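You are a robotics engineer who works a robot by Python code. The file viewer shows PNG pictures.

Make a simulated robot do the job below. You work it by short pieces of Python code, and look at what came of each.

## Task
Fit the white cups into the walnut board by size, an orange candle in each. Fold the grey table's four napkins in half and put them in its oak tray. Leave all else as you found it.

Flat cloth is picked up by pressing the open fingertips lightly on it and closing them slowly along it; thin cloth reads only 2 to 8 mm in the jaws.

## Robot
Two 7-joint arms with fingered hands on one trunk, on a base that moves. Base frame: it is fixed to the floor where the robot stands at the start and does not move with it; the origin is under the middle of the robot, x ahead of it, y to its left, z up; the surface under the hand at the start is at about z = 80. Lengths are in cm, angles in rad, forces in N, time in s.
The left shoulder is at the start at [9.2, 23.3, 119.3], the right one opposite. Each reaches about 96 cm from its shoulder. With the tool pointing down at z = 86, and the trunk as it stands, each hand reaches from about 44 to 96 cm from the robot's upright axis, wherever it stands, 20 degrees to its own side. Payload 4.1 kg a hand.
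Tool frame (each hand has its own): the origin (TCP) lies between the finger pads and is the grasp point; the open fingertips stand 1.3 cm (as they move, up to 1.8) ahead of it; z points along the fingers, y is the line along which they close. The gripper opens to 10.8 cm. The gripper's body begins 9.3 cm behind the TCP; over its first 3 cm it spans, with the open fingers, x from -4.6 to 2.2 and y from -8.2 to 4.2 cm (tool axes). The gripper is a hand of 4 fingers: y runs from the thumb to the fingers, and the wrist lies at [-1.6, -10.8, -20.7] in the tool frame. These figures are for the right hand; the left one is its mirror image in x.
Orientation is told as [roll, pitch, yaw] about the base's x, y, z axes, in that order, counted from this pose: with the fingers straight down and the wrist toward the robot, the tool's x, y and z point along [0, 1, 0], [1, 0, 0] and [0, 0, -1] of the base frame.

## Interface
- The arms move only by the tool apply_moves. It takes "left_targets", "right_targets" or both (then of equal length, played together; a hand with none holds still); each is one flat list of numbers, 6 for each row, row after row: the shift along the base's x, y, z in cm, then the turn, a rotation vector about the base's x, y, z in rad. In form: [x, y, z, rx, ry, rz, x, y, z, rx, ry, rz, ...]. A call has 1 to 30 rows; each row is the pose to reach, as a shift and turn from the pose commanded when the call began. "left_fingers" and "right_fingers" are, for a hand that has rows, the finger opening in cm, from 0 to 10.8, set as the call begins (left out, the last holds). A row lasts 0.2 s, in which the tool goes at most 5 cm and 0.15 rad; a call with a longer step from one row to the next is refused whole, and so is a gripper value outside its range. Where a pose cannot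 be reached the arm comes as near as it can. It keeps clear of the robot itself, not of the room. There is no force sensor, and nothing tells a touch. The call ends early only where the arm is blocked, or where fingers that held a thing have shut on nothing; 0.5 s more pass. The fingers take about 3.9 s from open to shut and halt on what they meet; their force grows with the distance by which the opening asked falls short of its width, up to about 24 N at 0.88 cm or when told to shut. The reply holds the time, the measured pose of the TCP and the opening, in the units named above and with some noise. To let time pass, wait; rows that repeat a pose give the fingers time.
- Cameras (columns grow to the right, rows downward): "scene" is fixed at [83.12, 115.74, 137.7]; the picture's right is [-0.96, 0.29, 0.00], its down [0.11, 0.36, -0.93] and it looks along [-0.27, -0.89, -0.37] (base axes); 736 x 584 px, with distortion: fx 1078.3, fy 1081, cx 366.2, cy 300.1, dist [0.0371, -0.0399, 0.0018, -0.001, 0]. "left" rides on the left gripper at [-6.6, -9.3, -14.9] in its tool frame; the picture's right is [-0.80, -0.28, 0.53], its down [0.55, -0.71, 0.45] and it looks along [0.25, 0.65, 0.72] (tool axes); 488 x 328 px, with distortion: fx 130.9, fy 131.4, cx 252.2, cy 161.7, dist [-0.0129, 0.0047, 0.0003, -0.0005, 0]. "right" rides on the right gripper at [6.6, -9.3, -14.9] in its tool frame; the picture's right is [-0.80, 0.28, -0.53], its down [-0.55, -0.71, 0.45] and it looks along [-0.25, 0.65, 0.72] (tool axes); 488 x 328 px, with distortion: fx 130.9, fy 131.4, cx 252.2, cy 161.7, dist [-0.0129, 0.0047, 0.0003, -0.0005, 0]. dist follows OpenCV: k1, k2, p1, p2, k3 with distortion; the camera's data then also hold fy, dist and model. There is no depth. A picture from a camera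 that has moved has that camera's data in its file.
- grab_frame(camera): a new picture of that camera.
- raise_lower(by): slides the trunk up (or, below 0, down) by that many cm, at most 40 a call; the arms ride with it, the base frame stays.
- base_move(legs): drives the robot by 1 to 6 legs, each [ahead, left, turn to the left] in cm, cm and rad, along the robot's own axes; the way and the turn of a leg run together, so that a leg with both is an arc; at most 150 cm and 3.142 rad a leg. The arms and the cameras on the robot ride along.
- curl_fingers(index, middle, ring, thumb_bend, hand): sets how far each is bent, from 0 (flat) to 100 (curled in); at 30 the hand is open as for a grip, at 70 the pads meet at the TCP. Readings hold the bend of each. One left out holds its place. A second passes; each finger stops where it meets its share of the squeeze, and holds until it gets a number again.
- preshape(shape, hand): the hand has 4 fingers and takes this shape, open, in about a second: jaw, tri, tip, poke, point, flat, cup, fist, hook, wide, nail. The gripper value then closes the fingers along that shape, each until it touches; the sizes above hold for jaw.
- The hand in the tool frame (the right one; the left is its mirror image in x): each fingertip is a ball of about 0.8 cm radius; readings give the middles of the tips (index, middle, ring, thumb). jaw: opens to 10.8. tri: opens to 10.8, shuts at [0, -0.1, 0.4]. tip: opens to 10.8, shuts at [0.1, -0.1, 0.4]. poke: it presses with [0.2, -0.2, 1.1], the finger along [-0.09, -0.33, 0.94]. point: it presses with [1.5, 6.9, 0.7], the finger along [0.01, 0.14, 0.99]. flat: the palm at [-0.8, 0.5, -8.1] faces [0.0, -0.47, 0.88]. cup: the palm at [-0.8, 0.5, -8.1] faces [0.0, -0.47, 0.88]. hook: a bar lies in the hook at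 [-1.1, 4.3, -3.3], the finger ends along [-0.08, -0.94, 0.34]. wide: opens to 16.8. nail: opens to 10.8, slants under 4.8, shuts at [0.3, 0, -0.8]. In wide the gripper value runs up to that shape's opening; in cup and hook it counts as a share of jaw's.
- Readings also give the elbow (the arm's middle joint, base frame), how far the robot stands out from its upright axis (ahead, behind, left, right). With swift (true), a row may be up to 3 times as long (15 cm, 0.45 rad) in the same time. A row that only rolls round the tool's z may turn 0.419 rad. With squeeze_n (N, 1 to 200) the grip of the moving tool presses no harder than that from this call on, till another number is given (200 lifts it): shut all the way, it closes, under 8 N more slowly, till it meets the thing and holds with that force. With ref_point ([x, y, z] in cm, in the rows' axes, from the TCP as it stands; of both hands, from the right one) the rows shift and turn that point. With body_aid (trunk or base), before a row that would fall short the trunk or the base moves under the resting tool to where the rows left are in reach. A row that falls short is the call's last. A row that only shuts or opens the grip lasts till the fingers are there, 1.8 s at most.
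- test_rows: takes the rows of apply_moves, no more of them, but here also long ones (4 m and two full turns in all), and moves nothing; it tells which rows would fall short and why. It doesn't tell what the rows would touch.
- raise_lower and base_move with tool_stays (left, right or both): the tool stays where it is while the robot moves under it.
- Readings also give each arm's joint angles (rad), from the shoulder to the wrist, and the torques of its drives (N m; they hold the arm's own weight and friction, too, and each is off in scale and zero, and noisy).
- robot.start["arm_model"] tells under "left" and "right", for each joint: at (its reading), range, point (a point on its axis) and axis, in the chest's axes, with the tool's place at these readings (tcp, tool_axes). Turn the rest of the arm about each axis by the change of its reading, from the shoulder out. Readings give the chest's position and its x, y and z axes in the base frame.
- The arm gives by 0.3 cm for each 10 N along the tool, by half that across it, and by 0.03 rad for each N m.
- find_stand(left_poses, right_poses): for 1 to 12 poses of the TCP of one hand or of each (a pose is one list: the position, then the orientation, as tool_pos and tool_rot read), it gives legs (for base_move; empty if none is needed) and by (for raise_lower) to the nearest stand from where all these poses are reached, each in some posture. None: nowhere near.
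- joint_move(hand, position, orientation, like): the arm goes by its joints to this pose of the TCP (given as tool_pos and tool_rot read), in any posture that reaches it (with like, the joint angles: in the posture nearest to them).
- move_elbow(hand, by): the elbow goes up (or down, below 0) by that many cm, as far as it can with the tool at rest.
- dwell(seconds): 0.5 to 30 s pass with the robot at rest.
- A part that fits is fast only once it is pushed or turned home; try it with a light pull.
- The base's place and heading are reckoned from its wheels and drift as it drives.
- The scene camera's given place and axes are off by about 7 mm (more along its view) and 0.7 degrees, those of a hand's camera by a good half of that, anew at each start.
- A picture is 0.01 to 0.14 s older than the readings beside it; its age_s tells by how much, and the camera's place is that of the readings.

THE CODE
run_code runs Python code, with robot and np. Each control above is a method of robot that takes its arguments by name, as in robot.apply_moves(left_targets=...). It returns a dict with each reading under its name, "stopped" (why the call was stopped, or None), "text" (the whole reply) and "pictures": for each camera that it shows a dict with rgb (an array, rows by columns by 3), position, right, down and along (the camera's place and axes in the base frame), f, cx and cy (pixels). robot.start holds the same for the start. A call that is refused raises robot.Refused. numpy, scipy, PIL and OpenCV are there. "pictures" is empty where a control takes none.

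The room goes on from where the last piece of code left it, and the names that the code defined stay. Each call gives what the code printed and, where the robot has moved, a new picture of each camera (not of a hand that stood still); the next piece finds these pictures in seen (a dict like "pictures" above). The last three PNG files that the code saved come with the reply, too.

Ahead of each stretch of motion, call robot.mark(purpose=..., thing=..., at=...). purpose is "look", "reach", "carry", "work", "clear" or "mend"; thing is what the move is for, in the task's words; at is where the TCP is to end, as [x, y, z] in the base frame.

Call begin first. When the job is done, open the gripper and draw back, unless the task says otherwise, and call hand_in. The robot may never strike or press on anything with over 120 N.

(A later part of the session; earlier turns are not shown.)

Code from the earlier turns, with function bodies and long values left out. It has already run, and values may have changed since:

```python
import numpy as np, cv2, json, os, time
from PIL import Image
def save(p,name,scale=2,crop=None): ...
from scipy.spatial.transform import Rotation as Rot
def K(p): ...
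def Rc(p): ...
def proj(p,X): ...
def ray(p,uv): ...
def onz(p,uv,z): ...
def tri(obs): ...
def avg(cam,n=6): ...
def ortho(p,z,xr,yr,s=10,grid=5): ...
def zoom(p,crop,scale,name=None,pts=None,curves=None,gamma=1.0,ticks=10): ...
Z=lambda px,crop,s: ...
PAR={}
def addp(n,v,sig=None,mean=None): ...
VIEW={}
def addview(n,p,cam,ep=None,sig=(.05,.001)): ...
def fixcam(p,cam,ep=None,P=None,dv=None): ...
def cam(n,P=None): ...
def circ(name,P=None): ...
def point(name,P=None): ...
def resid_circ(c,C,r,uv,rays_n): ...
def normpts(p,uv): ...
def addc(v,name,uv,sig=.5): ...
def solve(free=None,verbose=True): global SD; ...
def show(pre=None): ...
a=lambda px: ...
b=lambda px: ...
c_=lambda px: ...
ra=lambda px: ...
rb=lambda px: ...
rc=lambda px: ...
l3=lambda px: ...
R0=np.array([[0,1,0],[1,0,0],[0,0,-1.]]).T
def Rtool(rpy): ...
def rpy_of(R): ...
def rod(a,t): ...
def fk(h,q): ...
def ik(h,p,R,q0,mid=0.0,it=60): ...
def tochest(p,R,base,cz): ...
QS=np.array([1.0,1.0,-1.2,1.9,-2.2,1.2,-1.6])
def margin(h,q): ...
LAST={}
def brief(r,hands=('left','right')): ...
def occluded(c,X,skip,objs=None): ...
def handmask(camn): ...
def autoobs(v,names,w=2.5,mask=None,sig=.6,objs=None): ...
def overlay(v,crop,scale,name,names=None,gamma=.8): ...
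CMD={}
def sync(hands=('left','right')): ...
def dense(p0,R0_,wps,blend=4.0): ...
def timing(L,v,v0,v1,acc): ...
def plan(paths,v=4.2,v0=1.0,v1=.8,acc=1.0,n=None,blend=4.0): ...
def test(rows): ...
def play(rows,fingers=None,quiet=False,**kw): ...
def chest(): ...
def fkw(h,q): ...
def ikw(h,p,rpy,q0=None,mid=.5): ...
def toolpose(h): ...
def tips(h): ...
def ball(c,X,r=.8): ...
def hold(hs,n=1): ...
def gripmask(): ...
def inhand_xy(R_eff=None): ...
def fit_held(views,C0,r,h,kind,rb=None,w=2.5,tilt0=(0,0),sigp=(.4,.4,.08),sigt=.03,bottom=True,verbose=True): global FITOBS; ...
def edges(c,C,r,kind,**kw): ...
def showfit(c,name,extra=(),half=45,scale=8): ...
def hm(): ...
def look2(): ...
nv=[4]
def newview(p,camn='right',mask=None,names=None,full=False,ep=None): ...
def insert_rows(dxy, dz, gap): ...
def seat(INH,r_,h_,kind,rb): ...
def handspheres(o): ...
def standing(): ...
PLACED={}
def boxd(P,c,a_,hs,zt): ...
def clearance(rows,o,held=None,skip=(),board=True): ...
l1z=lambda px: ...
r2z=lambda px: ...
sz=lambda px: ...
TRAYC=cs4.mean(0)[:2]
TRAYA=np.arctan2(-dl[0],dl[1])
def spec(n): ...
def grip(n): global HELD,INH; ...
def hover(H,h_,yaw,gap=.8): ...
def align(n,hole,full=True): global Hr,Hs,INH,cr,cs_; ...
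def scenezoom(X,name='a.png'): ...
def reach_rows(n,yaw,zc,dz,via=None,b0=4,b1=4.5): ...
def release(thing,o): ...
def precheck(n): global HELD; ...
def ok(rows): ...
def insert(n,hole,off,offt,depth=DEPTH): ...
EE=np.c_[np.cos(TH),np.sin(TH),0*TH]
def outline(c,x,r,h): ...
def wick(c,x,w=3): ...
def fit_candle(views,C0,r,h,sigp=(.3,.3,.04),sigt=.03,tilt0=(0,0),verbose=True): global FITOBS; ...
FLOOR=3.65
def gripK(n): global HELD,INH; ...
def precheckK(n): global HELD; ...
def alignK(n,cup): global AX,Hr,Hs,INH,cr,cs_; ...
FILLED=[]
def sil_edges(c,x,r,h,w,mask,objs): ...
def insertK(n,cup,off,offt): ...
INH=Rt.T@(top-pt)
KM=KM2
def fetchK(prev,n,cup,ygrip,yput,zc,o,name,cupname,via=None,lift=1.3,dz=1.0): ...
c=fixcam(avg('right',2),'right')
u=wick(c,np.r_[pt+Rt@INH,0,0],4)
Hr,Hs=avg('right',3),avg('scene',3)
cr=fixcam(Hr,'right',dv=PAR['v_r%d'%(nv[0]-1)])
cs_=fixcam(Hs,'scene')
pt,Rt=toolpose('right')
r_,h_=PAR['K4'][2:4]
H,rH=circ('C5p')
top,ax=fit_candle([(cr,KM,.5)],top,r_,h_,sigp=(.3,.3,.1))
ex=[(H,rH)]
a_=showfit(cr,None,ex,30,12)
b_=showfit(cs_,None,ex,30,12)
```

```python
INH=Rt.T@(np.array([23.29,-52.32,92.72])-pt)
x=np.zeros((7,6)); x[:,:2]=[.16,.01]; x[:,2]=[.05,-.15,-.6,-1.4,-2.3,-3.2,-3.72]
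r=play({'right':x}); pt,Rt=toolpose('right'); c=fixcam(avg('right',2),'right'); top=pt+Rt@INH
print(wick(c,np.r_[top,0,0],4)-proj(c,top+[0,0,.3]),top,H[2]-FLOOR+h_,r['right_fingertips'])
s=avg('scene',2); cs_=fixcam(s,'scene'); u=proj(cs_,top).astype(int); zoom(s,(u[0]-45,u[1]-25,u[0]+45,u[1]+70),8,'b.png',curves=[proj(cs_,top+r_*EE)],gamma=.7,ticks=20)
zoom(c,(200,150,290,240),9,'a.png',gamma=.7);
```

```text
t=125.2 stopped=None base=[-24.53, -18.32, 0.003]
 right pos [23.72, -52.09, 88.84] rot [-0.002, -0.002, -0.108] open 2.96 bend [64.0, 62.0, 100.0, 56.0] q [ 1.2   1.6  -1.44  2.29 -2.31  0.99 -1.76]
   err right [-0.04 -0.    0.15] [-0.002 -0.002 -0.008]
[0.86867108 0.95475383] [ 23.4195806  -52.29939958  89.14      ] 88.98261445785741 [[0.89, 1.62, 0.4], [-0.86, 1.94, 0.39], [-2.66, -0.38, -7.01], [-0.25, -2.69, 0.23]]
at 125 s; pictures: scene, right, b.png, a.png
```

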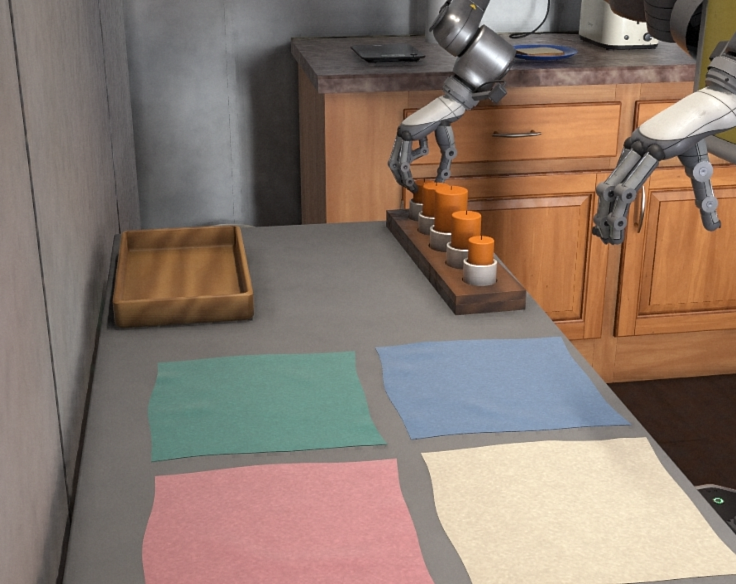

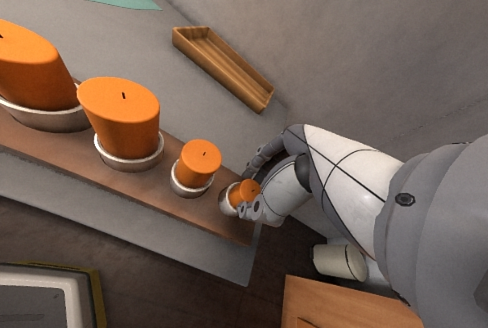

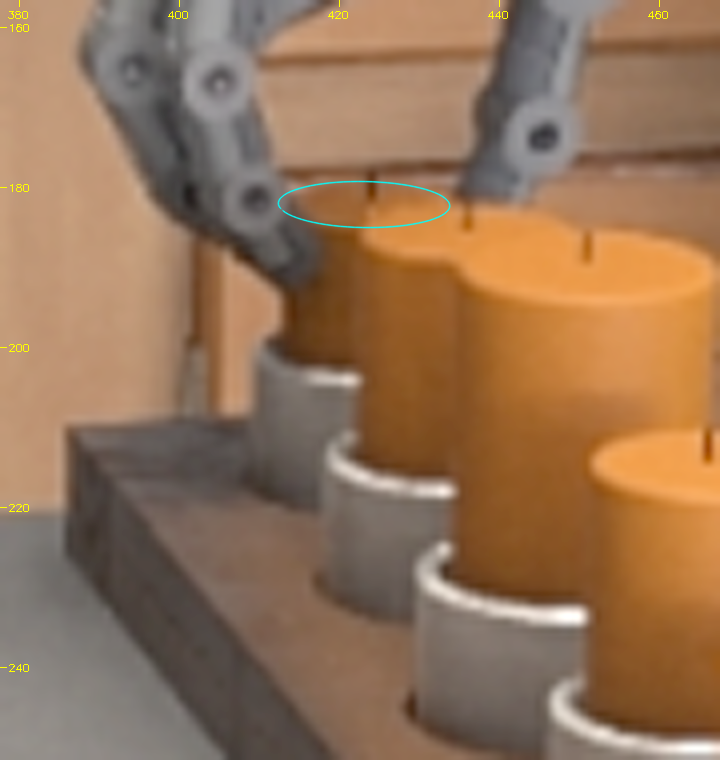

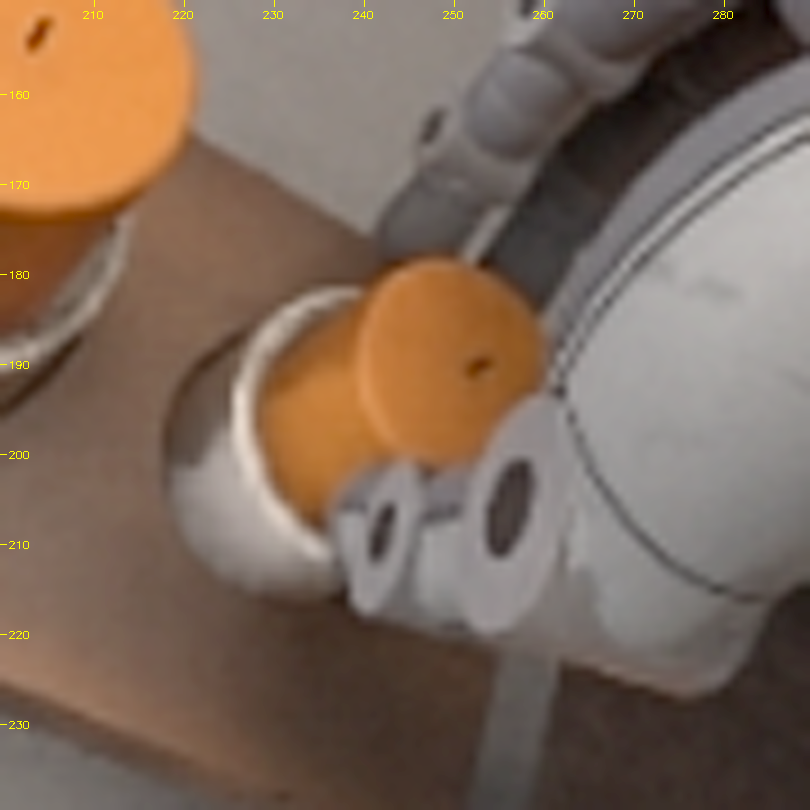

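```python
PLACED['K4']=(23.36,-52.23,1.82,89.6); FILLED.append('C5p')
z0=PAR['z0'][0]; print('z0',z0,SD['z0'] if 'z0' in SD else '', [ (k,v['cam']) for k,v in VIEW.items()])
o1=ortho(cam('s5'),z0+.1,(15,92),(-60,55),10)
o2=ortho(cam('l2'),z0+.1,(0,92),(-30,85),10)
Image.fromarray(o1).save('a.png');Image.fromarray(o2).save('b.png')
zoom(cam('l2'),(60,60,488,328),3,'c.png',gamma=.55,ticks=20);
```

```text
z0 80.32725296092072 [0.07088023] [('s0', 'scene'), ('r0', 'right'), ('l0', 'left'), ('r1', 'right'), ('l1', 'left'), ('s1', 'scene'), ('r2', 'right'), ('l2', 'left'), ('s2', 'scene'), ('r3', 'right'), ('t', 'right'), ('r4', 'right'), ('r5', 'right'), ('r6', 'right'), ('r7', 'right'), ('r8', 'right'), ('r9', 'right'), ('s5', 'scene'), ('r10', 'right'), ('r11', 'right'), ('r12', 'right'), ('r13', 'right'), ('r14', 'right')]
at 125 s; pictures: a.png, b.png, c.png
```

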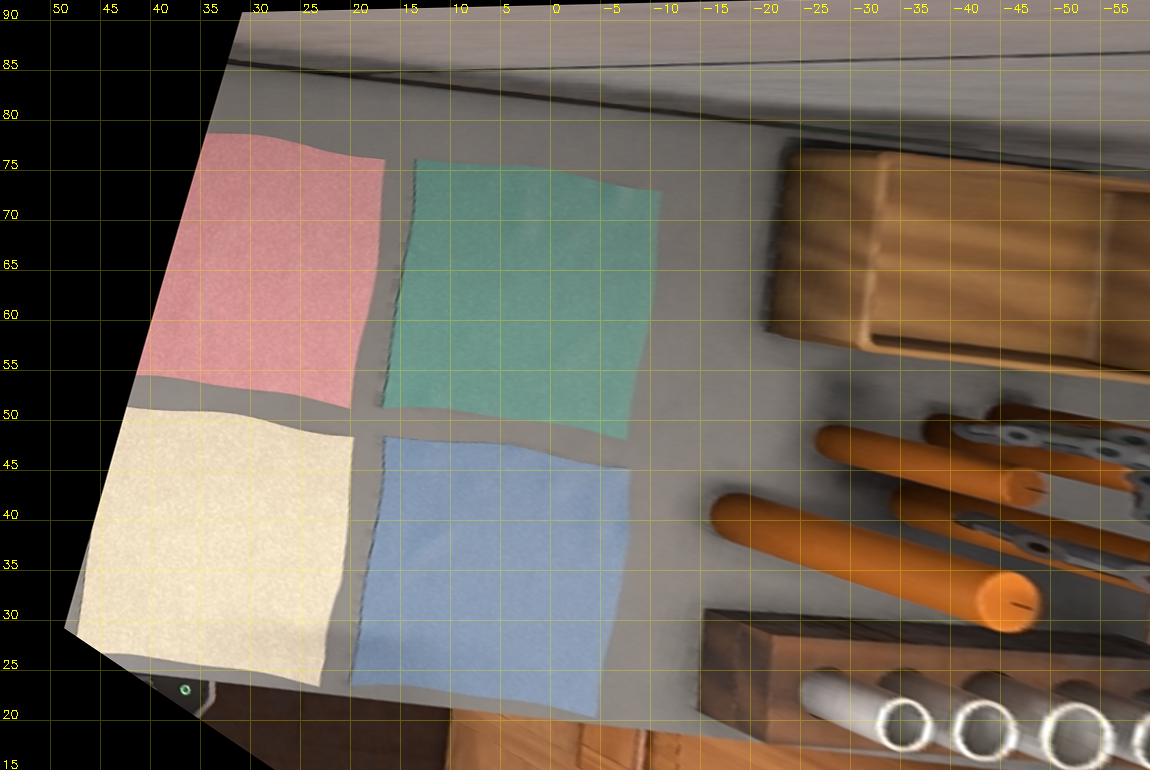

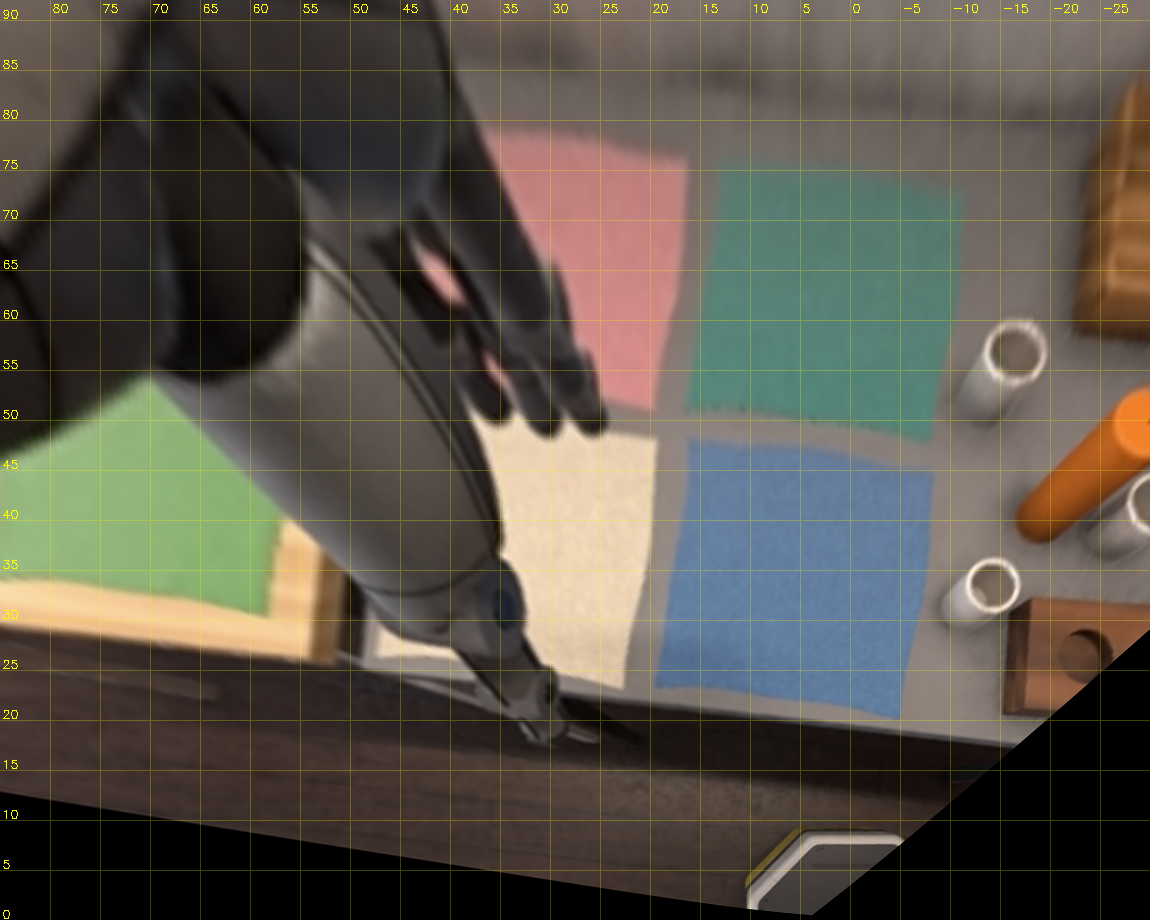

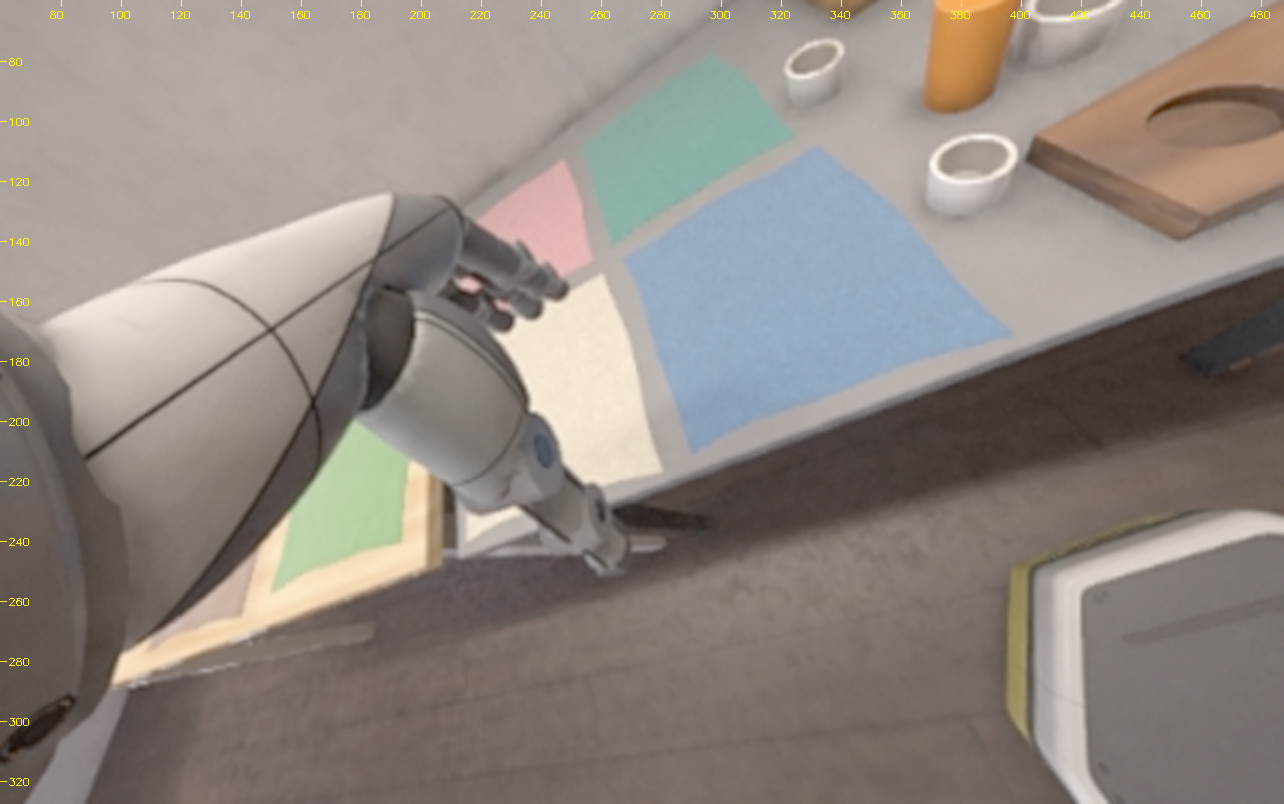

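```python
for z in (10,20,30): print('base front',z,onz(cam('l2'),Z((1030,565),(60,60),3),z).round(1),onz(cam('l2'),Z((1190,512),(60,60),3),z).round(1))
print('legs',onz(cam('l2'),Z((705,522),(60,60),3),0).round(1),onz(cam('l2'),Z((660,543),(60,60),3),0).round(1),onz(cam('l2'),Z((1195,368),(60,60),3),0).round(1))
Uv=np.array([np.cos(TRAYA),np.sin(TRAYA)]); Vv=np.array([-np.sin(TRAYA),np.cos(TRAYA)])
W=lambda u,v,z: np.r_[TRAYC+u*Uv+v*Vv,z]
UV=lambda p: np.array([(np.array(p)[...,:2]-TRAYC)@Uv,(np.array(p)[...,:2]-TRAYC)@Vv]).T
def Rh(pitch,yaw,roll=0): return Rot.from_euler('xyz',[roll,-pitch,yaw]).as_matrix()@R0
def pairik(uc,vc,z,pitch,ub,vb,cz,half=9.3):
    out=[]
    for h,sg in (('left',1),('right',-1)):
        b=W(ub,vb,0); q,e,pts=ik(h,*tochest(W(uc,vc+sg*half,z),Rh(pitch,TRAYA),(b[0],b[1],TRAYA),cz),QS,mid=.5,it=45)
        out.append(round(margin(h,q),2) if e<.005 else -round(e,2))
    return out
for cz in (117.3,110):
  for ub in (-84,-80):
    for d in (0,10,15,21):
        print(cz,ub,d,'near',pairik(-36.8,d,81.5,0,ub,0,cz),pairik(-36.8,d,96,0,ub,0,cz),'far',pairik(-9,d,81.5,0,ub,0,cz),pairik(-9,d,96,0,ub,0,cz),'tray',pairik(-9,-d,95,0,ub,0,cz),pairik(4.5,-d,83,.5,ub,0,cz),pairik(2,-d,92,.3,ub,0,cz))
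```

```text
base front 10 [ 1.9 -8.4 10. ] [  1.7 -30.5  10. ]
base front 20 [ 2.9 -6.6 20. ] [  2.8 -26.6  20. ]
base front 30 [ 4.  -4.7 30. ] [  3.8 -22.7  30. ]
legs [29.3 42.2  0. ] [29.4 56.2  0. ] [ 17.7 -54.1   0. ]
117.3 -84 0 near [np.float64(0.29), np.float64(0.29)] [np.float64(0.21), np.float64(0.2)] far [np.float64(0.81), np.float64(0.81)] [np.float64(0.93), np.float64(0.94)] tray [np.float64(0.93), np.float64(0.93)] [np.float64(0.15), np.float64(0.14)] [np.float64(0.69), np.float64(0.69)]
117.3 -84 10 near [np.float64(0.2), np.float64(0.48)] [np.float64(0.12), np.float64(0.38)] far [np.float64(0.83), np.float64(0.82)] [np.float64(0.79), np.float64(0.91)] tray [np.float64(0.91), np.float64(0.8)] [np.float64(0.36), np.float64(0.03)] [np.float64(0.76), np.float64(0.7)]
117.3 -84 15 near [np.float64(0.2), np.float64(0.59)] [np.float64(0.12), np.float64(0.5)] far [np.float64(0.84), np.float64(0.7)] [np.float64(0.68), np.float64(0.83)] tray [np.float64(0.81), np.float64(0.69)] [np.float64(0.44), np.float64(0.05)] [np.float64(0.64), np.float64(0.76)]
117.3 -84 21 near [np.float64(0.24), np.float64(0.55)] [np.float64(0.17), np.float64(0.66)] far [np.float64(0.67), np.float64(0.54)] [np.float64(0.53), np.float64(0.67)] tray [np.float64(0.66), np.float64(0.53)] [np.float64(-0.22), np.float64(0.17)] [np.float64(0.43), np.float64(0.74)]
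117.3 -80 0 near [np.float64(0.19), np.float64(0.19)] [np.float64(0.1), np.float64(0.09)] far [np.float64(0.71), np.float64(0.71)] [np.float64(0.93), np.float64(0.93)] tray [np.float64(0.92), np.float64(0.91)] [np.float64(0.07), np.float64(0.06)] [np.float64(0.56), np.float64(0.56)]
117.3 -80 10 near [np.float64(0.08), np.float64(0.39)] [np.float64(-0.02), np.float64(0.29)] far [np.float64(0.71), np.float64(0.77)] [np.float64(0.91), np.float64(0.91)] tray [np.float64(0.9), np.float64(0.92)] [np.float64(0.26), np.float64(-0.03)] [np.float64(0.65), np.float64(0.55)]
117.3 -80 15 near [np.float64(0.09), np.float64(0.51)] [np.float64(-0.01), np.float64(0.41)] far [np.float64(0.74), np.float64(0.74)] [np.float64(0.8), np.float64(0.88)] tray [np.float64(0.86), np.float64(0.81)] [np.float64(0.35), np.float64(-0.02)] [np.float64(0.71), np.float64(0.58)]
117.3 -80 21 near [np.float64(0.14), np.float64(0.49)] [np.float64(0.05), np.float64(0.57)] far [np.float64(0.83), np.float64(0.59)] [np.float64(0.64), np.float64(0.73)] tray [np.float64(0.71), np.float64(0.65)] [np.float64(0.36), np.float64(0.08)] [np.float64(0.55), np.float64(0.68)]
110 -84 0 near [np.float64(0.23), np.float64(0.22)] [np.float64(0.23), np.float64(0.23)] far [np.float64(0.89), np.float64(0.89)] [np.float64(0.86), np.float64(0.85)] tray [np.float64(0.87), np.float64(0.87)] [np.float64(0.26), np.float64(0.25)] [np.float64(0.81), np.float64(0.81)]
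110 -84 10 near [np.float64(0.14), np.float64(0.41)] [np.float64(0.15), np.float64(0.4)] far [np.float64(0.87), np.float64(0.87)] [np.float64(0.7), np.float64(0.93)] tray [np.float64(0.93), np.float64(0.71)] [np.float64(0.43), np.float64(0.18)] [np.float64(0.82), np.float64(0.84)]
110 -84 15 near [np.float64(0.14), np.float64(0.53)] [np.float64(0.15), np.float64(0.51)] far [np.float64(0.77), np.float64(0.77)] [np.float64(0.6), np.float64(0.87)] tray [np.float64(0.86), np.float64(0.6)] [np.float64(0.52), np.float64(0.21)] [np.float64(0.7), np.float64(0.78)]
110 -84 21 near [np.float64(0.18), np.float64(0.64)] [np.float64(0.2), np.float64(0.66)] far [np.float64(0.6), np.float64(0.62)] [np.float64(0.46), np.float64(0.71)] tray [np.float64(0.7), np.float64(0.46)] [np.float64(0.37), np.float64(0.3)] [np.float64(0.51), np.float64(0.59)]
110 -80 0 near [np.float64(0.12), np.float64(0.12)] [np.float64(0.12), np.float64(0.12)] far [np.float64(0.82), np.float64(0.82)] [np.float64(0.92), np.float64(0.93)] tray [np.float64(0.93), np.float64(0.94)] [np.float64(0.18), np.float64(0.17)] [np.float64(0.7), np.float64(0.7)]
110 -80 10 near [np.float64(-0.01), np.float64(0.32)] [np.float64(0.03), np.float64(0.3)] far [np.float64(0.83), np.float64(0.86)] [np.float64(0.81), np.float64(0.9)] tray [np.float64(0.9), np.float64(0.82)] [np.float64(0.34), np.float64(0.1)] [np.float64(0.76), np.float64(0.71)]
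110 -80 15 near [np.float64(0.03), np.float64(0.44)] [np.float64(0.03), np.float64(0.42)] far [np.float64(0.86), np.float64(0.82)] [np.float64(0.71), np.float64(0.88)] tray [np.float64(0.89), np.float64(0.71)] [np.float64(0.42), np.float64(0.13)] [np.float64(0.78), np.float64(0.75)]
110 -80 21 near [np.float64(0.07), np.float64(0.59)] [np.float64(0.09), np.float64(0.58)] far [np.float64(0.74), np.float64(0.67)] [np.float64(0.55), np.float64(0.77)] tray [np.float64(0.76), np.float64(0.56)] [np.float64(0.47), np.float64(0.2)] [np.float64(0.62), np.float64(0.78)]
at 125 s; pictures: none, as the robot has not moved
```

```python
def orthoUV(c,z,ur,vr,s=10):
    us=np.arange(ur[1],ur[0],-1/s); vs=np.arange(vr[1],vr[0],-1/s); Ug,Vg=np.meshgrid(us,vs,indexing='ij')
    X=np.concatenate([TRAYC+Ug[...,None]*Uv+Vg[...,None]*Vv,np.full(Ug.shape+(1,),z)],-1)
    uv=np.nan_to_num(proj(c,X),nan=-10).clip(-100,3000).astype(np.float32)
    return cv2.remap(c['rgb'],uv[...,0],uv[...,1],cv2.INTER_CUBIC),us,vs
def gridUV(im,us,vs,g=5):
    o=im.copy(); s=1/abs(us[1]-us[0]); U_=np.arange(np.ceil(us[-1]/g)*g,us[0],g); V_=np.arange(np.ceil(vs[-1]/g)*g,vs[0],g)
    for u in U_: r=int(round((us[0]-u)*s)); cv2.line(o,(0,r),(im.shape[1],r),(255,255,0),1)
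    for v in V_: c=int(round((vs[0]-v)*s)); cv2.line(o,(c,0),(c,im.shape[0]),(255,255,0),1)
    o=cv2.addWeighted(im,.8,o,.2,0)
    for u in U_: cv2.putText(o,'%g'%u,(2,int(round((us[0]-u)*s))-2),0,.4,(255,255,0),1)
    for v in V_: cv2.putText(o,'%g'%v,(int(round((vs[0]-v)*s))+2,12),0,.4,(255,255,0),1)
    return o
def napkin(c,uc,vc,name=''):
    im,us,vs=orthoUV(c,z0+.15,(uc-14.2,uc+14.2),(vc-14.2,vc+14.2)); lab=cv2.cvtColor(cv2.GaussianBlur(im,(0,0),1),cv2.COLOR_RGB2LAB).astype(float)
    n=len(us); ins=np.median(lab[n//2-80:n//2+80,n//2-80:n//2+80].reshape(-1,3),0); w=np.array([.25,1,1])
    out=np.median(np.r_[lab[4:8,40:-40].reshape(-1,3),lab[40:-40,-8:-4].reshape(-1,3)],0)
    m=(np.linalg.norm((lab-ins)*w,axis=2)<np.linalg.norm((lab-out)*w,axis=2))&(im.sum(2)>30)
    k,l=cv2.connectedComponents(cv2.morphologyEx(m.astype(np.uint8),cv2.MORPH_OPEN,np.ones((3,3)))); m=l==np.bincount(l[l>0]).argmax()
    res={}
    for dv in (9.3,0,-9.3):
        j=np.argmin(np.abs(vs-vc-dv)); i=np.where(m[:,j])[0]
        if len(i): res[dv]=(round(us[i[0]],1),round(us[i[-1]],1),round((us[i[0]]+us[i[-1]])/2,2))
    lat=[]
    for du in (9,0,-9):
        i=np.argmin(np.abs(us-uc-du)); j=np.where(m[i])[0]
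        if len(j): lat.append((round(vs[j[0]],1),round(vs[j[-1]],1)))
    print(name,'far,near,mid',{k:tuple(float(x) for x in v) for k,v in res.items()},'left,right',[tuple(float(x) for x in v) for v in lat])
NAP=dict(blue=(-37.1,41.3),green=(-9.2,40.9),cream=(-37,69.2),pink=(-9.2,68.8))
for n,(u,v) in NAP.items():
    napkin(cam('s5'),u,v,n+' s5')
napkin(cam('l2'),*NAP['blue'],'blue l2');napkin(cam('l2'),*NAP['green'],'green l2');napkin(cam('r10'),*NAP['blue'],'blue r10');napkin(cam('r10'),*NAP['green'],'green r10');napkin(cam('l0'),*NAP['green'],'green l0');napkin(cam('l0'),*NAP['pink'],'pink l0')
Image.fromarray(gridUV(*orthoUV(cam('r10'),z0+.15,(-55,15),(20,100)))).save('a.png')
Image.fromarray(gridUV(*orthoUV(cam('l0'),z0+.15,(-30,20),(0,100)))).save('b.png')
print('base now',UV(LAST['robot x, y, heading'][:2]))
```

```text
blue s5 far,near,mid {9.3: (-24.0, -48.6, -36.3), 0: (-23.5, -48.6, -36.05), -9.3: (-24.4, -49.0, -36.7)} left,right [(52.6, 28.2), (53.1, 28.0), (53.4, 28.9)]
green s5 far,near,mid {9.3: (3.8, -20.7, -8.45), 0: (4.4, -20.8, -8.2), -9.3: (3.4, -21.2, -8.9)} left,right [(52.6, 28.5), (53.1, 28.1), (53.4, 28.9)]
cream s5 far,near,mid {9.3: (-24.1, -48.7, -36.4), 0: (-23.5, -48.7, -36.1), -9.3: (-24.5, -49.0, -36.75)} left,right [(79.5, 56.1), (80.9, 55.7), (81.1, 56.6)]
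pink s5 far,near,mid {9.3: (-18.9, -20.7, -19.8), 0: (4.4, -20.8, -8.2), -9.3: (3.4, -21.2, -8.9)} left,right [(74.9, 56.2), (76.4, 55.9), (77.9, 56.8)]
blue l2 far,near,mid {9.3: (-24.6, -48.8, -36.7), 0: (-24.0, -48.8, -36.4), -9.3: (-25.0, -49.1, -37.05)} left,right [(51.9, 27.9), (52.4, 27.5), (52.6, 28.4)]
green l2 far,near,mid {9.3: (3.0, -20.8, -8.9), 0: (3.7, -21.1, -8.7), -9.3: (2.9, -21.3, -9.2)} left,right [(51.9, 28.1), (52.5, 27.6), (52.9, 28.5)]
blue r10 far,near,mid {9.3: (-24.6, -39.8, -32.2), 0: (-24.0, -47.7, -35.85), -9.3: (-24.9, -49.1, -37.0)} left,right [(51.7, 27.6), (52.2, 27.2), (43.2, 28.1)]
green r10 far,near,mid {9.3: (2.9, -21.1, -9.1), 0: (3.4, -21.2, -8.9), -9.3: (2.7, -21.5, -9.4)} left,right [(51.8, 27.9), (52.3, 27.4), (52.6, 28.3)]
green l0 far,near,mid {9.3: (3.8, -20.7, -8.45), 0: (4.3, -20.8, -8.25), -9.3: (3.4, -21.1, -8.85)} left,right [(52.1, 27.9), (52.6, 27.5), (52.9, 28.4)]
pink l0 far,near,mid {9.3: (3.9, -20.9, -8.5), 0: (1.7, -20.9, -9.6), -9.3: (-2.2, -21.2, -11.7)} left,right [(80.4, 67.1), (80.8, 55.5), (81.0, 56.3)]
base now [-92.41892076   9.84809203]
at 125 s; pictures: a.png, b.png
```

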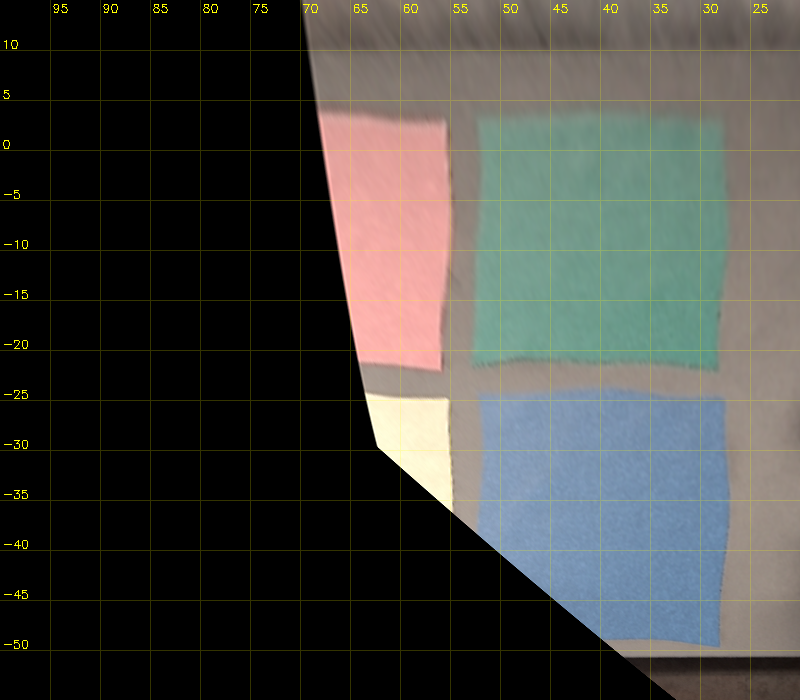

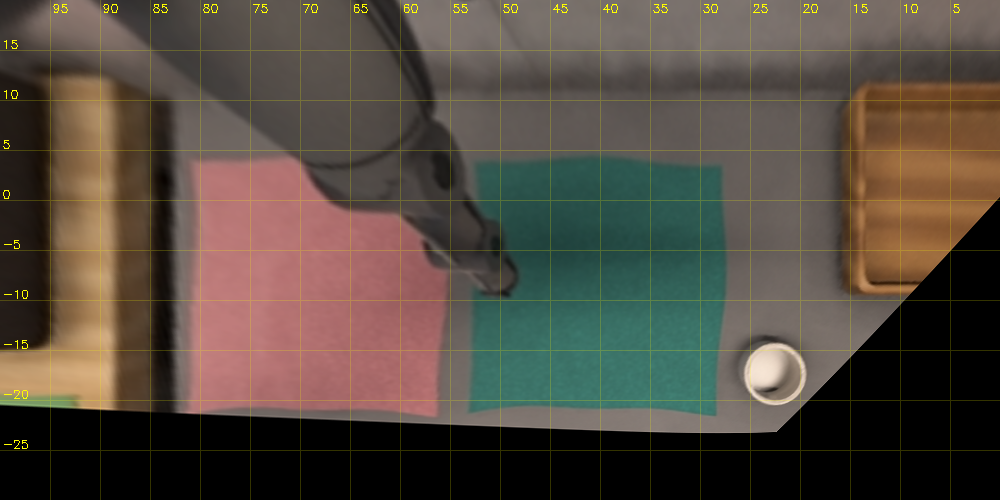

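```python
def segclear(pts):
    # elbow (r 9) and forearm (r 6) above the candles
    d=99
    for t in np.linspace(0,1,12):
        P=pts[3]*(1-t)+pts[5]*t; rr=9 if t<.1 else 6.5
        for n,(cx,cy,r_,zt) in PLACED.items():
            d=min(d,np.hypot(max(np.hypot(P[0]-cx,P[1]-cy)-r_,0),max(P[2]-zt,0))-rr)
    return d
def pairik(uc,vc,z,pitch,ub,vb,cz,half=9.3):
    out=[]
    for h,sg in (('left',1),('right',-1)):
        b=W(ub,vb,0); q,e,pts=ik(h,*tochest(W(uc,vc+sg*half,z),Rh(pitch,TRAYA),(b[0],b[1],TRAYA),cz),QS,mid=.5,it=45)
        pw=(pts+[.7,0,0])@Rot.from_rotvec([0,0,TRAYA]).as_matrix().T+[b[0],b[1],cz]
        out.append('%.2f/%.2f/%d'%(margin(h,q) if e<.005 else -e,q[3],segclear(pw)))
    return ' '.join(out)
for cz in (117.3,112):
  for ub,vb in ((-83,19),(-81,18),(-81,15)):
    print(cz,ub,vb,'| blue',pairik(-36.5,40.2,81.5,0,ub,vb,cz),pairik(-36.5,40.2,95,0,ub,vb,cz),'| green',pairik(-8.7,40.2,81.5,0,ub,vb,cz),'| tray',pairik(-9,0,95,0,ub,vb,cz),'|',pairik(4.5,0,83,.4,ub,vb,cz),'|',pairik(2,0,92,.3,ub,vb,cz))
```

```text
117.3 -83 19 | blue 0.23/2.29/32 0.54/1.77/13 0.15/2.37/38 0.65/1.86/23 | green 0.70/1.28/38 0.55/0.80/15 | tray 0.73/1.01/25 0.62/1.41/23 | 0.21/0.24/14 0.36/0.99/13 | 0.55/0.65/23 0.78/1.14/21
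117.3 -81 18 | blue 0.19/2.33/32 0.49/1.78/13 0.10/2.41/38 0.64/1.88/23 | green 0.75/1.37/38 0.55/0.88/16 | tray 0.77/1.14/25 0.70/1.50/24 | 0.44/0.57/17 0.26/1.13/13 | 0.62/0.83/24 0.66/1.26/21
117.3 -81 15 | blue 0.23/2.29/32 0.43/1.69/13 0.15/2.37/38 0.60/1.79/23 | green 0.64/1.34/38 0.46/0.76/15 | tray 0.85/1.21/25 0.78/1.51/24 | 0.53/0.69/18 0.23/1.15/14 | 0.69/0.92/24 0.62/1.27/21
112 -83 19 | blue 0.18/2.34/32 0.60/1.82/13 0.16/2.35/38 0.65/1.87/23 | green 0.64/1.34/38 0.60/0.88/13 | tray 0.76/1.02/25 0.56/1.41/22 | 0.43/0.47/15 0.48/1.07/13 | 0.60/0.70/23 0.76/1.17/19
112 -81 18 | blue 0.13/2.38/32 0.55/1.83/13 0.12/2.40/38 0.63/1.88/23 | green 0.68/1.42/38 0.60/0.95/14 | tray 0.81/1.14/25 0.64/1.50/23 | 0.52/0.70/17 0.38/1.20/13 | 0.67/0.87/24 0.79/1.28/20
112 -81 15 | blue 0.17/2.34/32 0.49/1.74/13 0.16/2.35/38 0.67/1.79/23 | green 0.58/1.39/38 0.52/0.85/13 | tray 0.88/1.21/25 0.71/1.51/23 | 0.59/0.81/18 0.34/1.21/13 | 0.74/0.96/24 0.74/1.29/21
at 125 s; pictures: none, as the robot has not moved
```

```python
sync(['left']); HALF=9.3
bx,by=LAST['robot x, y, heading'][:2]; p0=CMD['right'][0]
pr_=[bx+45,by+23.2-HALF,97]; pl_=[bx+45,by+23.2+HALF,97]
rows=plan({'right':[(np.r_[p0[:2],97.5],None,4),(pr_,(0,0,0))]},v=4.4,v0=.8,v1=.8,acc=.9)
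n=len(rows['right']); rl=plan({'left':[(pl_,(0,0,0))]},n=n); rows.update(rl)
print(clearance(rows,5.5,board=False)); r=test(rows); print(r['text'])
for half in (8.5,7.5,6.5):
    rr={'right':np.array([[0,0,9,0,0,0],[*(np.array([bx+45,by+23.2-half,97])-p0),0,0,.1]]),'left':np.array([[0,0,0,0,0,0],[*(np.array([bx+45,by+23.2+half,97])-CMD['left'][0]),0,0,0]])}
    print(half); print(test(rr)['text'][:400])
```

```text
clear {'C5': 1.8, 'K4': 0.6}
0.5583987503875544
16 rows: every row is in reach
every row is in reach
left fingertips at the last pose, as now bent (base frame): [[26.6, 13.2, 96.6], [26.7, 15.1, 96.6], [26.7, 16.9, 97.0], [14.4, 14.9, 96.8]]
right fingertips at the last pose, as now bent (base frame): [[22.1, -3.5, 96.6], [22.4, -5.3, 96.6], [20.0, -7.1, 104.0], [17.7, -4.6, 96.7]]
8.5
2 rows: every row is in reach
every row is in reach
left fingertips at the last pose, as now bent (base frame): [[26.6, 12.4, 96.6], [26.7, 14.3, 96.6], [26.7, 16.1, 97.0], [14.4, 14.0, 96.8]]
right fingertips at the last pose, as now bent (base frame): [[22.1, -2.7, 96.6], [22.4, -4.5, 96.6], [20.0, -6.3, 104.0], [17.7, -3.8, 96.7]]
7.5
2 rows: every row is in reach
every row is in reach
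left fingertips at the last pose, as now bent (base frame): [[26.6, 11.4, 96.6], [26.7, 13.3, 96.6], [26.7, 15.1, 97.0], [14.4, 13.0, 96.8]]
right fingertips at the last pose, as now bent (base frame): [[22.1, -1.7, 96.6], [22.4, -3.5, 96.6], [20.0, -5.3, 104.0], [17.7, -2.8, 96.7]]
6.5
2 rows: every row is in reach
every row is in reach
left fingertips at the last pose, as now bent (base frame): [[26.6, 10.4, 96.6], [26.7, 12.3, 96.6], [26.7, 14.1, 97.0], [14.4, 12.0, 96.8]]
right fingertips at the last pose, as now bent (base frame): [[22.1, -0.7, 96.6], [22.4, -2.5, 96.6], [20.0, -4.3, 104.0], [17.7, -1.8, 96.7]]
at 125 s; pictures: scene
```

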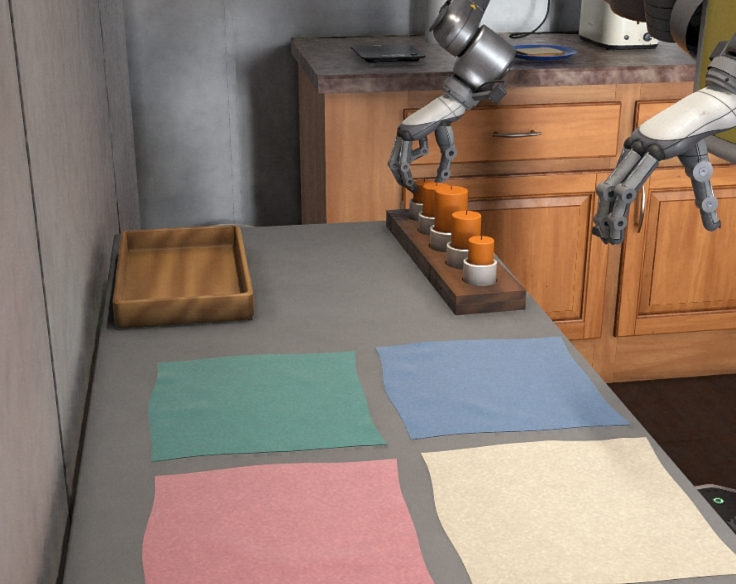

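```python
s=avg('scene',3); cs_=fixcam(s,'scene'); pt,Rt=toolpose('right'); cr=fixcam(robot.grab_frame(camera='right')['pictures']['right'],'right')
def boxcurves(c,cr,w,h,d,back=0):
    R=Rc(cr); V=np.array([[i,j,k] for i in(-w/2,w/2) for j in(-h/2,h/2) for k in(-back,-back-d)])@R+cr['position']
    return [proj(c,V[[i,j]]) for i in range(8) for j in range(i) if bin(i^j).count('1')==1]
u=proj(cs_,cr['position']).astype(int); a_=zoom(s,(u[0]-50,u[1]-55,u[0]+40,u[1]+35),8,None,gamma=.6,ticks=20); b_=zoom(s,(u[0]-50,u[1]-55,u[0]+40,u[1]+35),8,None,curves=boxcurves(cs_,cr,2.5,2.5,2.3),gamma=.6,ticks=20)
Image.fromarray(np.concatenate([a_,b_],1)).save('a.png')
import glob
fs=sorted(glob.glob('pics/*scene.png')); print(len(fs))
# the picture taken over the left end hole shows the housing best
cr8=cam('r8'); best=None
for f in fs:
    j=json.load(open(f[:-3]+'json')); 
    if f==fs[0]: print(j)
u=proj(cs_,cr8['position']).astype(int); print(u)
sc=[(np.array(Image.open(f))[u[1]-10:u[1]+2,u[0]-2:u[0]+10,0].mean(),f) for f in fs]; sc.sort(); print(sc[:4])
q=dict(s); q['rgb']=np.array(Image.open(sc[0][1]))[...,:3]
a_=zoom(q,(u[0]-50,u[1]-55,u[0]+40,u[1]+35),8,None,gamma=.6,ticks=20); b_=zoom(q,(u[0]-50,u[1]-55,u[0]+40,u[1]+35),8,None,curves=boxcurves(cs_,cr8,2.5,2.5,2.3),gamma=.6,ticks=20)
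Image.fromarray(np.concatenate([a_,b_],1)).save('b.png')
```

```text
88
{'position': [83.12, 115.74, 137.7], 'right': [-0.958, 0.2869, 0.0], 'down': [0.1068, 0.3567, -0.9281], 'along': [-0.2663, -0.8891, -0.3724], 'f': 1078.3, 'cx': 366.2, 'cy': 300.1, 'fy': 1081.0, 'dist': [0.0371, -0.0399, 0.0018, -0.001, 0], 'model': 'radial', 'age_s': 0.066}
[564 156]
[(np.float64(104.25), 'pics/147_scene.png'), (np.float64(104.54861111111111), 'pics/146_scene.png'), (np.float64(104.68055555555556), 'pics/148_scene.png'), (np.float64(132.23611111111111), 'pics/183_scene.png')]
at 125 s; pictures: a.png, b.png
```

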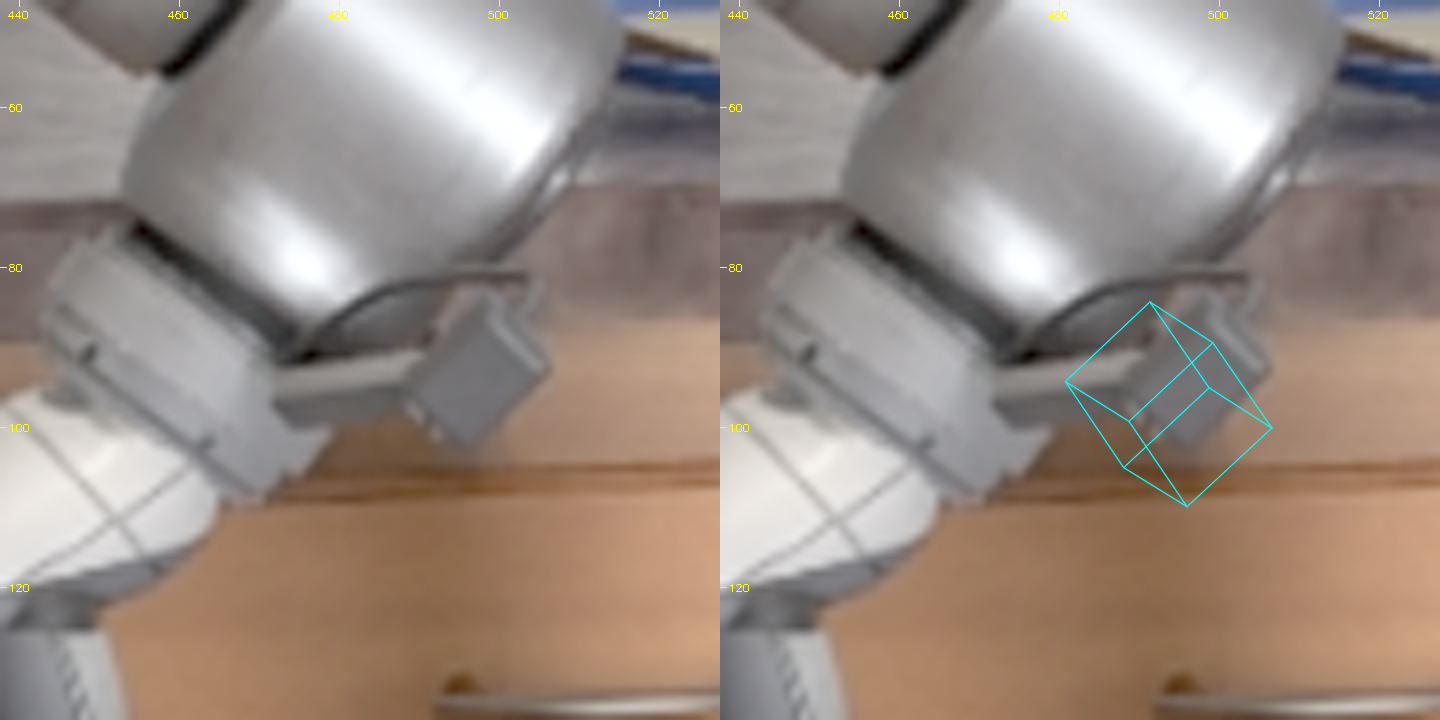

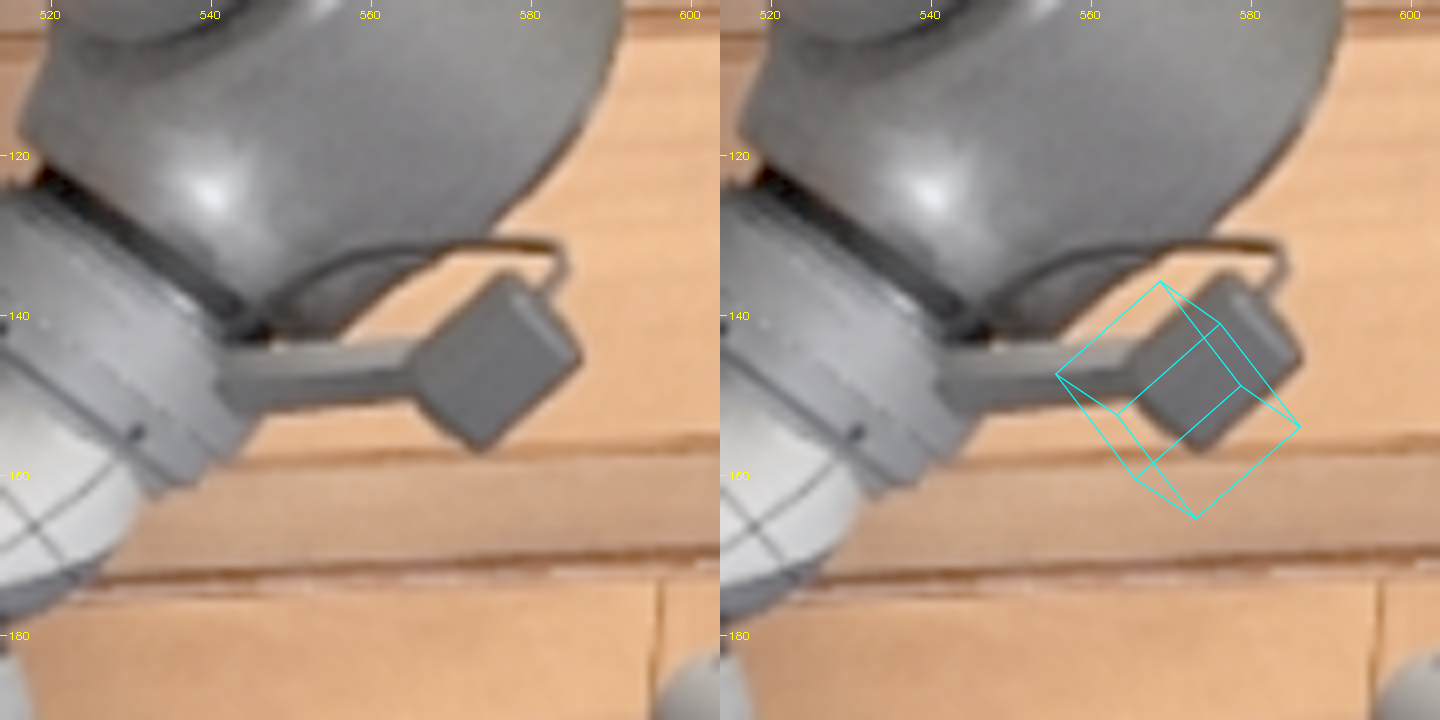

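```python
HALF=9.5
pr_=[bx+45,by+23.2-HALF,97]; pl_=[bx+45,by+23.2+HALF,97]
rows=plan({'right':[(np.r_[p0[:2],97.5],None,4),(pr_,(0,0,0))]},v=4.4,v0=.8,v1=.8,acc=.9)
rows.update(plan({'left':[(pl_,(0,0,0))]},n=len(rows['right']))); ok(rows)
release('small orange candle',5.6)
robot.mark(purpose='reach',thing='blue napkin',at=W(-36.5,30.7,97).round(1).tolist())
r=play(rows,{'left':5.6})
def drive(u,v,heading=TRAYA):
    x,y,h=LAST['robot x, y, heading']; d=W(u,v,0)[:2]-[x,y]; t=heading-h
    a_=Rot.from_rotvec([0,0,-(h+t/2)]).as_matrix()[:2,:2]@d
    r=robot.base_move(legs=[[round(float(a_[0]),2),round(float(a_[1]),2),round(float(t),4) if abs(t)>.008 else 0]]); brief(r); sync(); print(' base uv',UV(r['robot x, y, heading'][:2]).round(1)); return r
r=drive(-81.5,17)
r=robot.preshape(shape='jaw',hand='right'); brief(r); print(r['right_fingertips'],r['left_fingertips'])
```

```text
16 rows: every row is in reach
t=126.8 stopped=None base=[-24.53, -18.32, 0.003]
 right pos [23.7, -52.12, 88.69] rot [-0.002, 0.0, -0.107] open 5.63 bend [49.0, 49.0, 95.0, 49.0] q [ 1.2   1.6  -1.44  2.29 -2.31  0.99 -1.75]
   err right [-0.06 -0.03 -0.  ] [-0.002  0.    -0.007]
t=131.0 stopped=None base=[-24.53, -18.32, 0.003]
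 right pos [20.37, -4.54, 96.96] rot [0.002, 0.002, -0.007] open 5.63 bend [49.0, 49.0, 95.0, 49.0] q [ 1.69  0.28 -1.3   1.87 -2.09  1.73 -1.24]
 left pos [20.53, 14.38, 96.98] rot [0.002, 0.002, 0.002] open 5.57 bend [49.0, 49.0, 49.0, 49.0] q [ 1.07  1.76 -1.08  2.38 -2.01  1.01 -2.02]
   err right [-0.1   0.08 -0.04] [ 0.002  0.002 -0.007]
   err left [ 0.06  0.   -0.02] [0.002 0.002 0.002]
t=132.9 stopped=None base=[-12.76, -12.64, -0.125]
 left pos [36.25, 14.45, 97.02] rot [-0.007, 0.0, -0.122] open 5.57 bend [49.0, 49.0, 49.0, 49.0] q [ 1.07  1.77 -1.08  2.38 -2.01  1.   -2.02]
 right pos [33.76, -4.3, 96.97] rot [-0.002, -0.002, -0.131] open 5.63 bend [49.0, 49.0, 95.0, 49.0] q [ 1.69  0.28 -1.3   1.87 -2.09  1.73 -1.24]
 base uv [-81.4  16.8]
t=133.8 stopped=None base=[-12.77, -12.64, -0.125]
 left pos [36.28, 14.46, 97.01] rot [-0.007, -0.002, -0.122] open 5.57 bend [49.0, 49.0, 49.0, 49.0] q [ 1.07  1.77 -1.08  2.38 -2.01  1.   -2.03]
 right pos [33.77, -4.28, 96.95] rot [-0.002, -0.002, -0.131] open 10.53 bend [31.0, 30.0, 37.0, 30.0] q [ 1.69  0.28 -1.3   1.87 -2.1   1.73 -1.24]
[[0.89, 5.98, 0.46], [-1.01, 6.08, 0.54], [-2.81, 5.3, 0.05], [-0.73, -6.14, 0.18]] [[-0.77, 3.5, 0.46], [1.02, 3.62, 0.44], [2.76, 3.59, -0.01], [0.37, -3.64, 0.32]]
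at 134 s; pictures: scene, right, left
```

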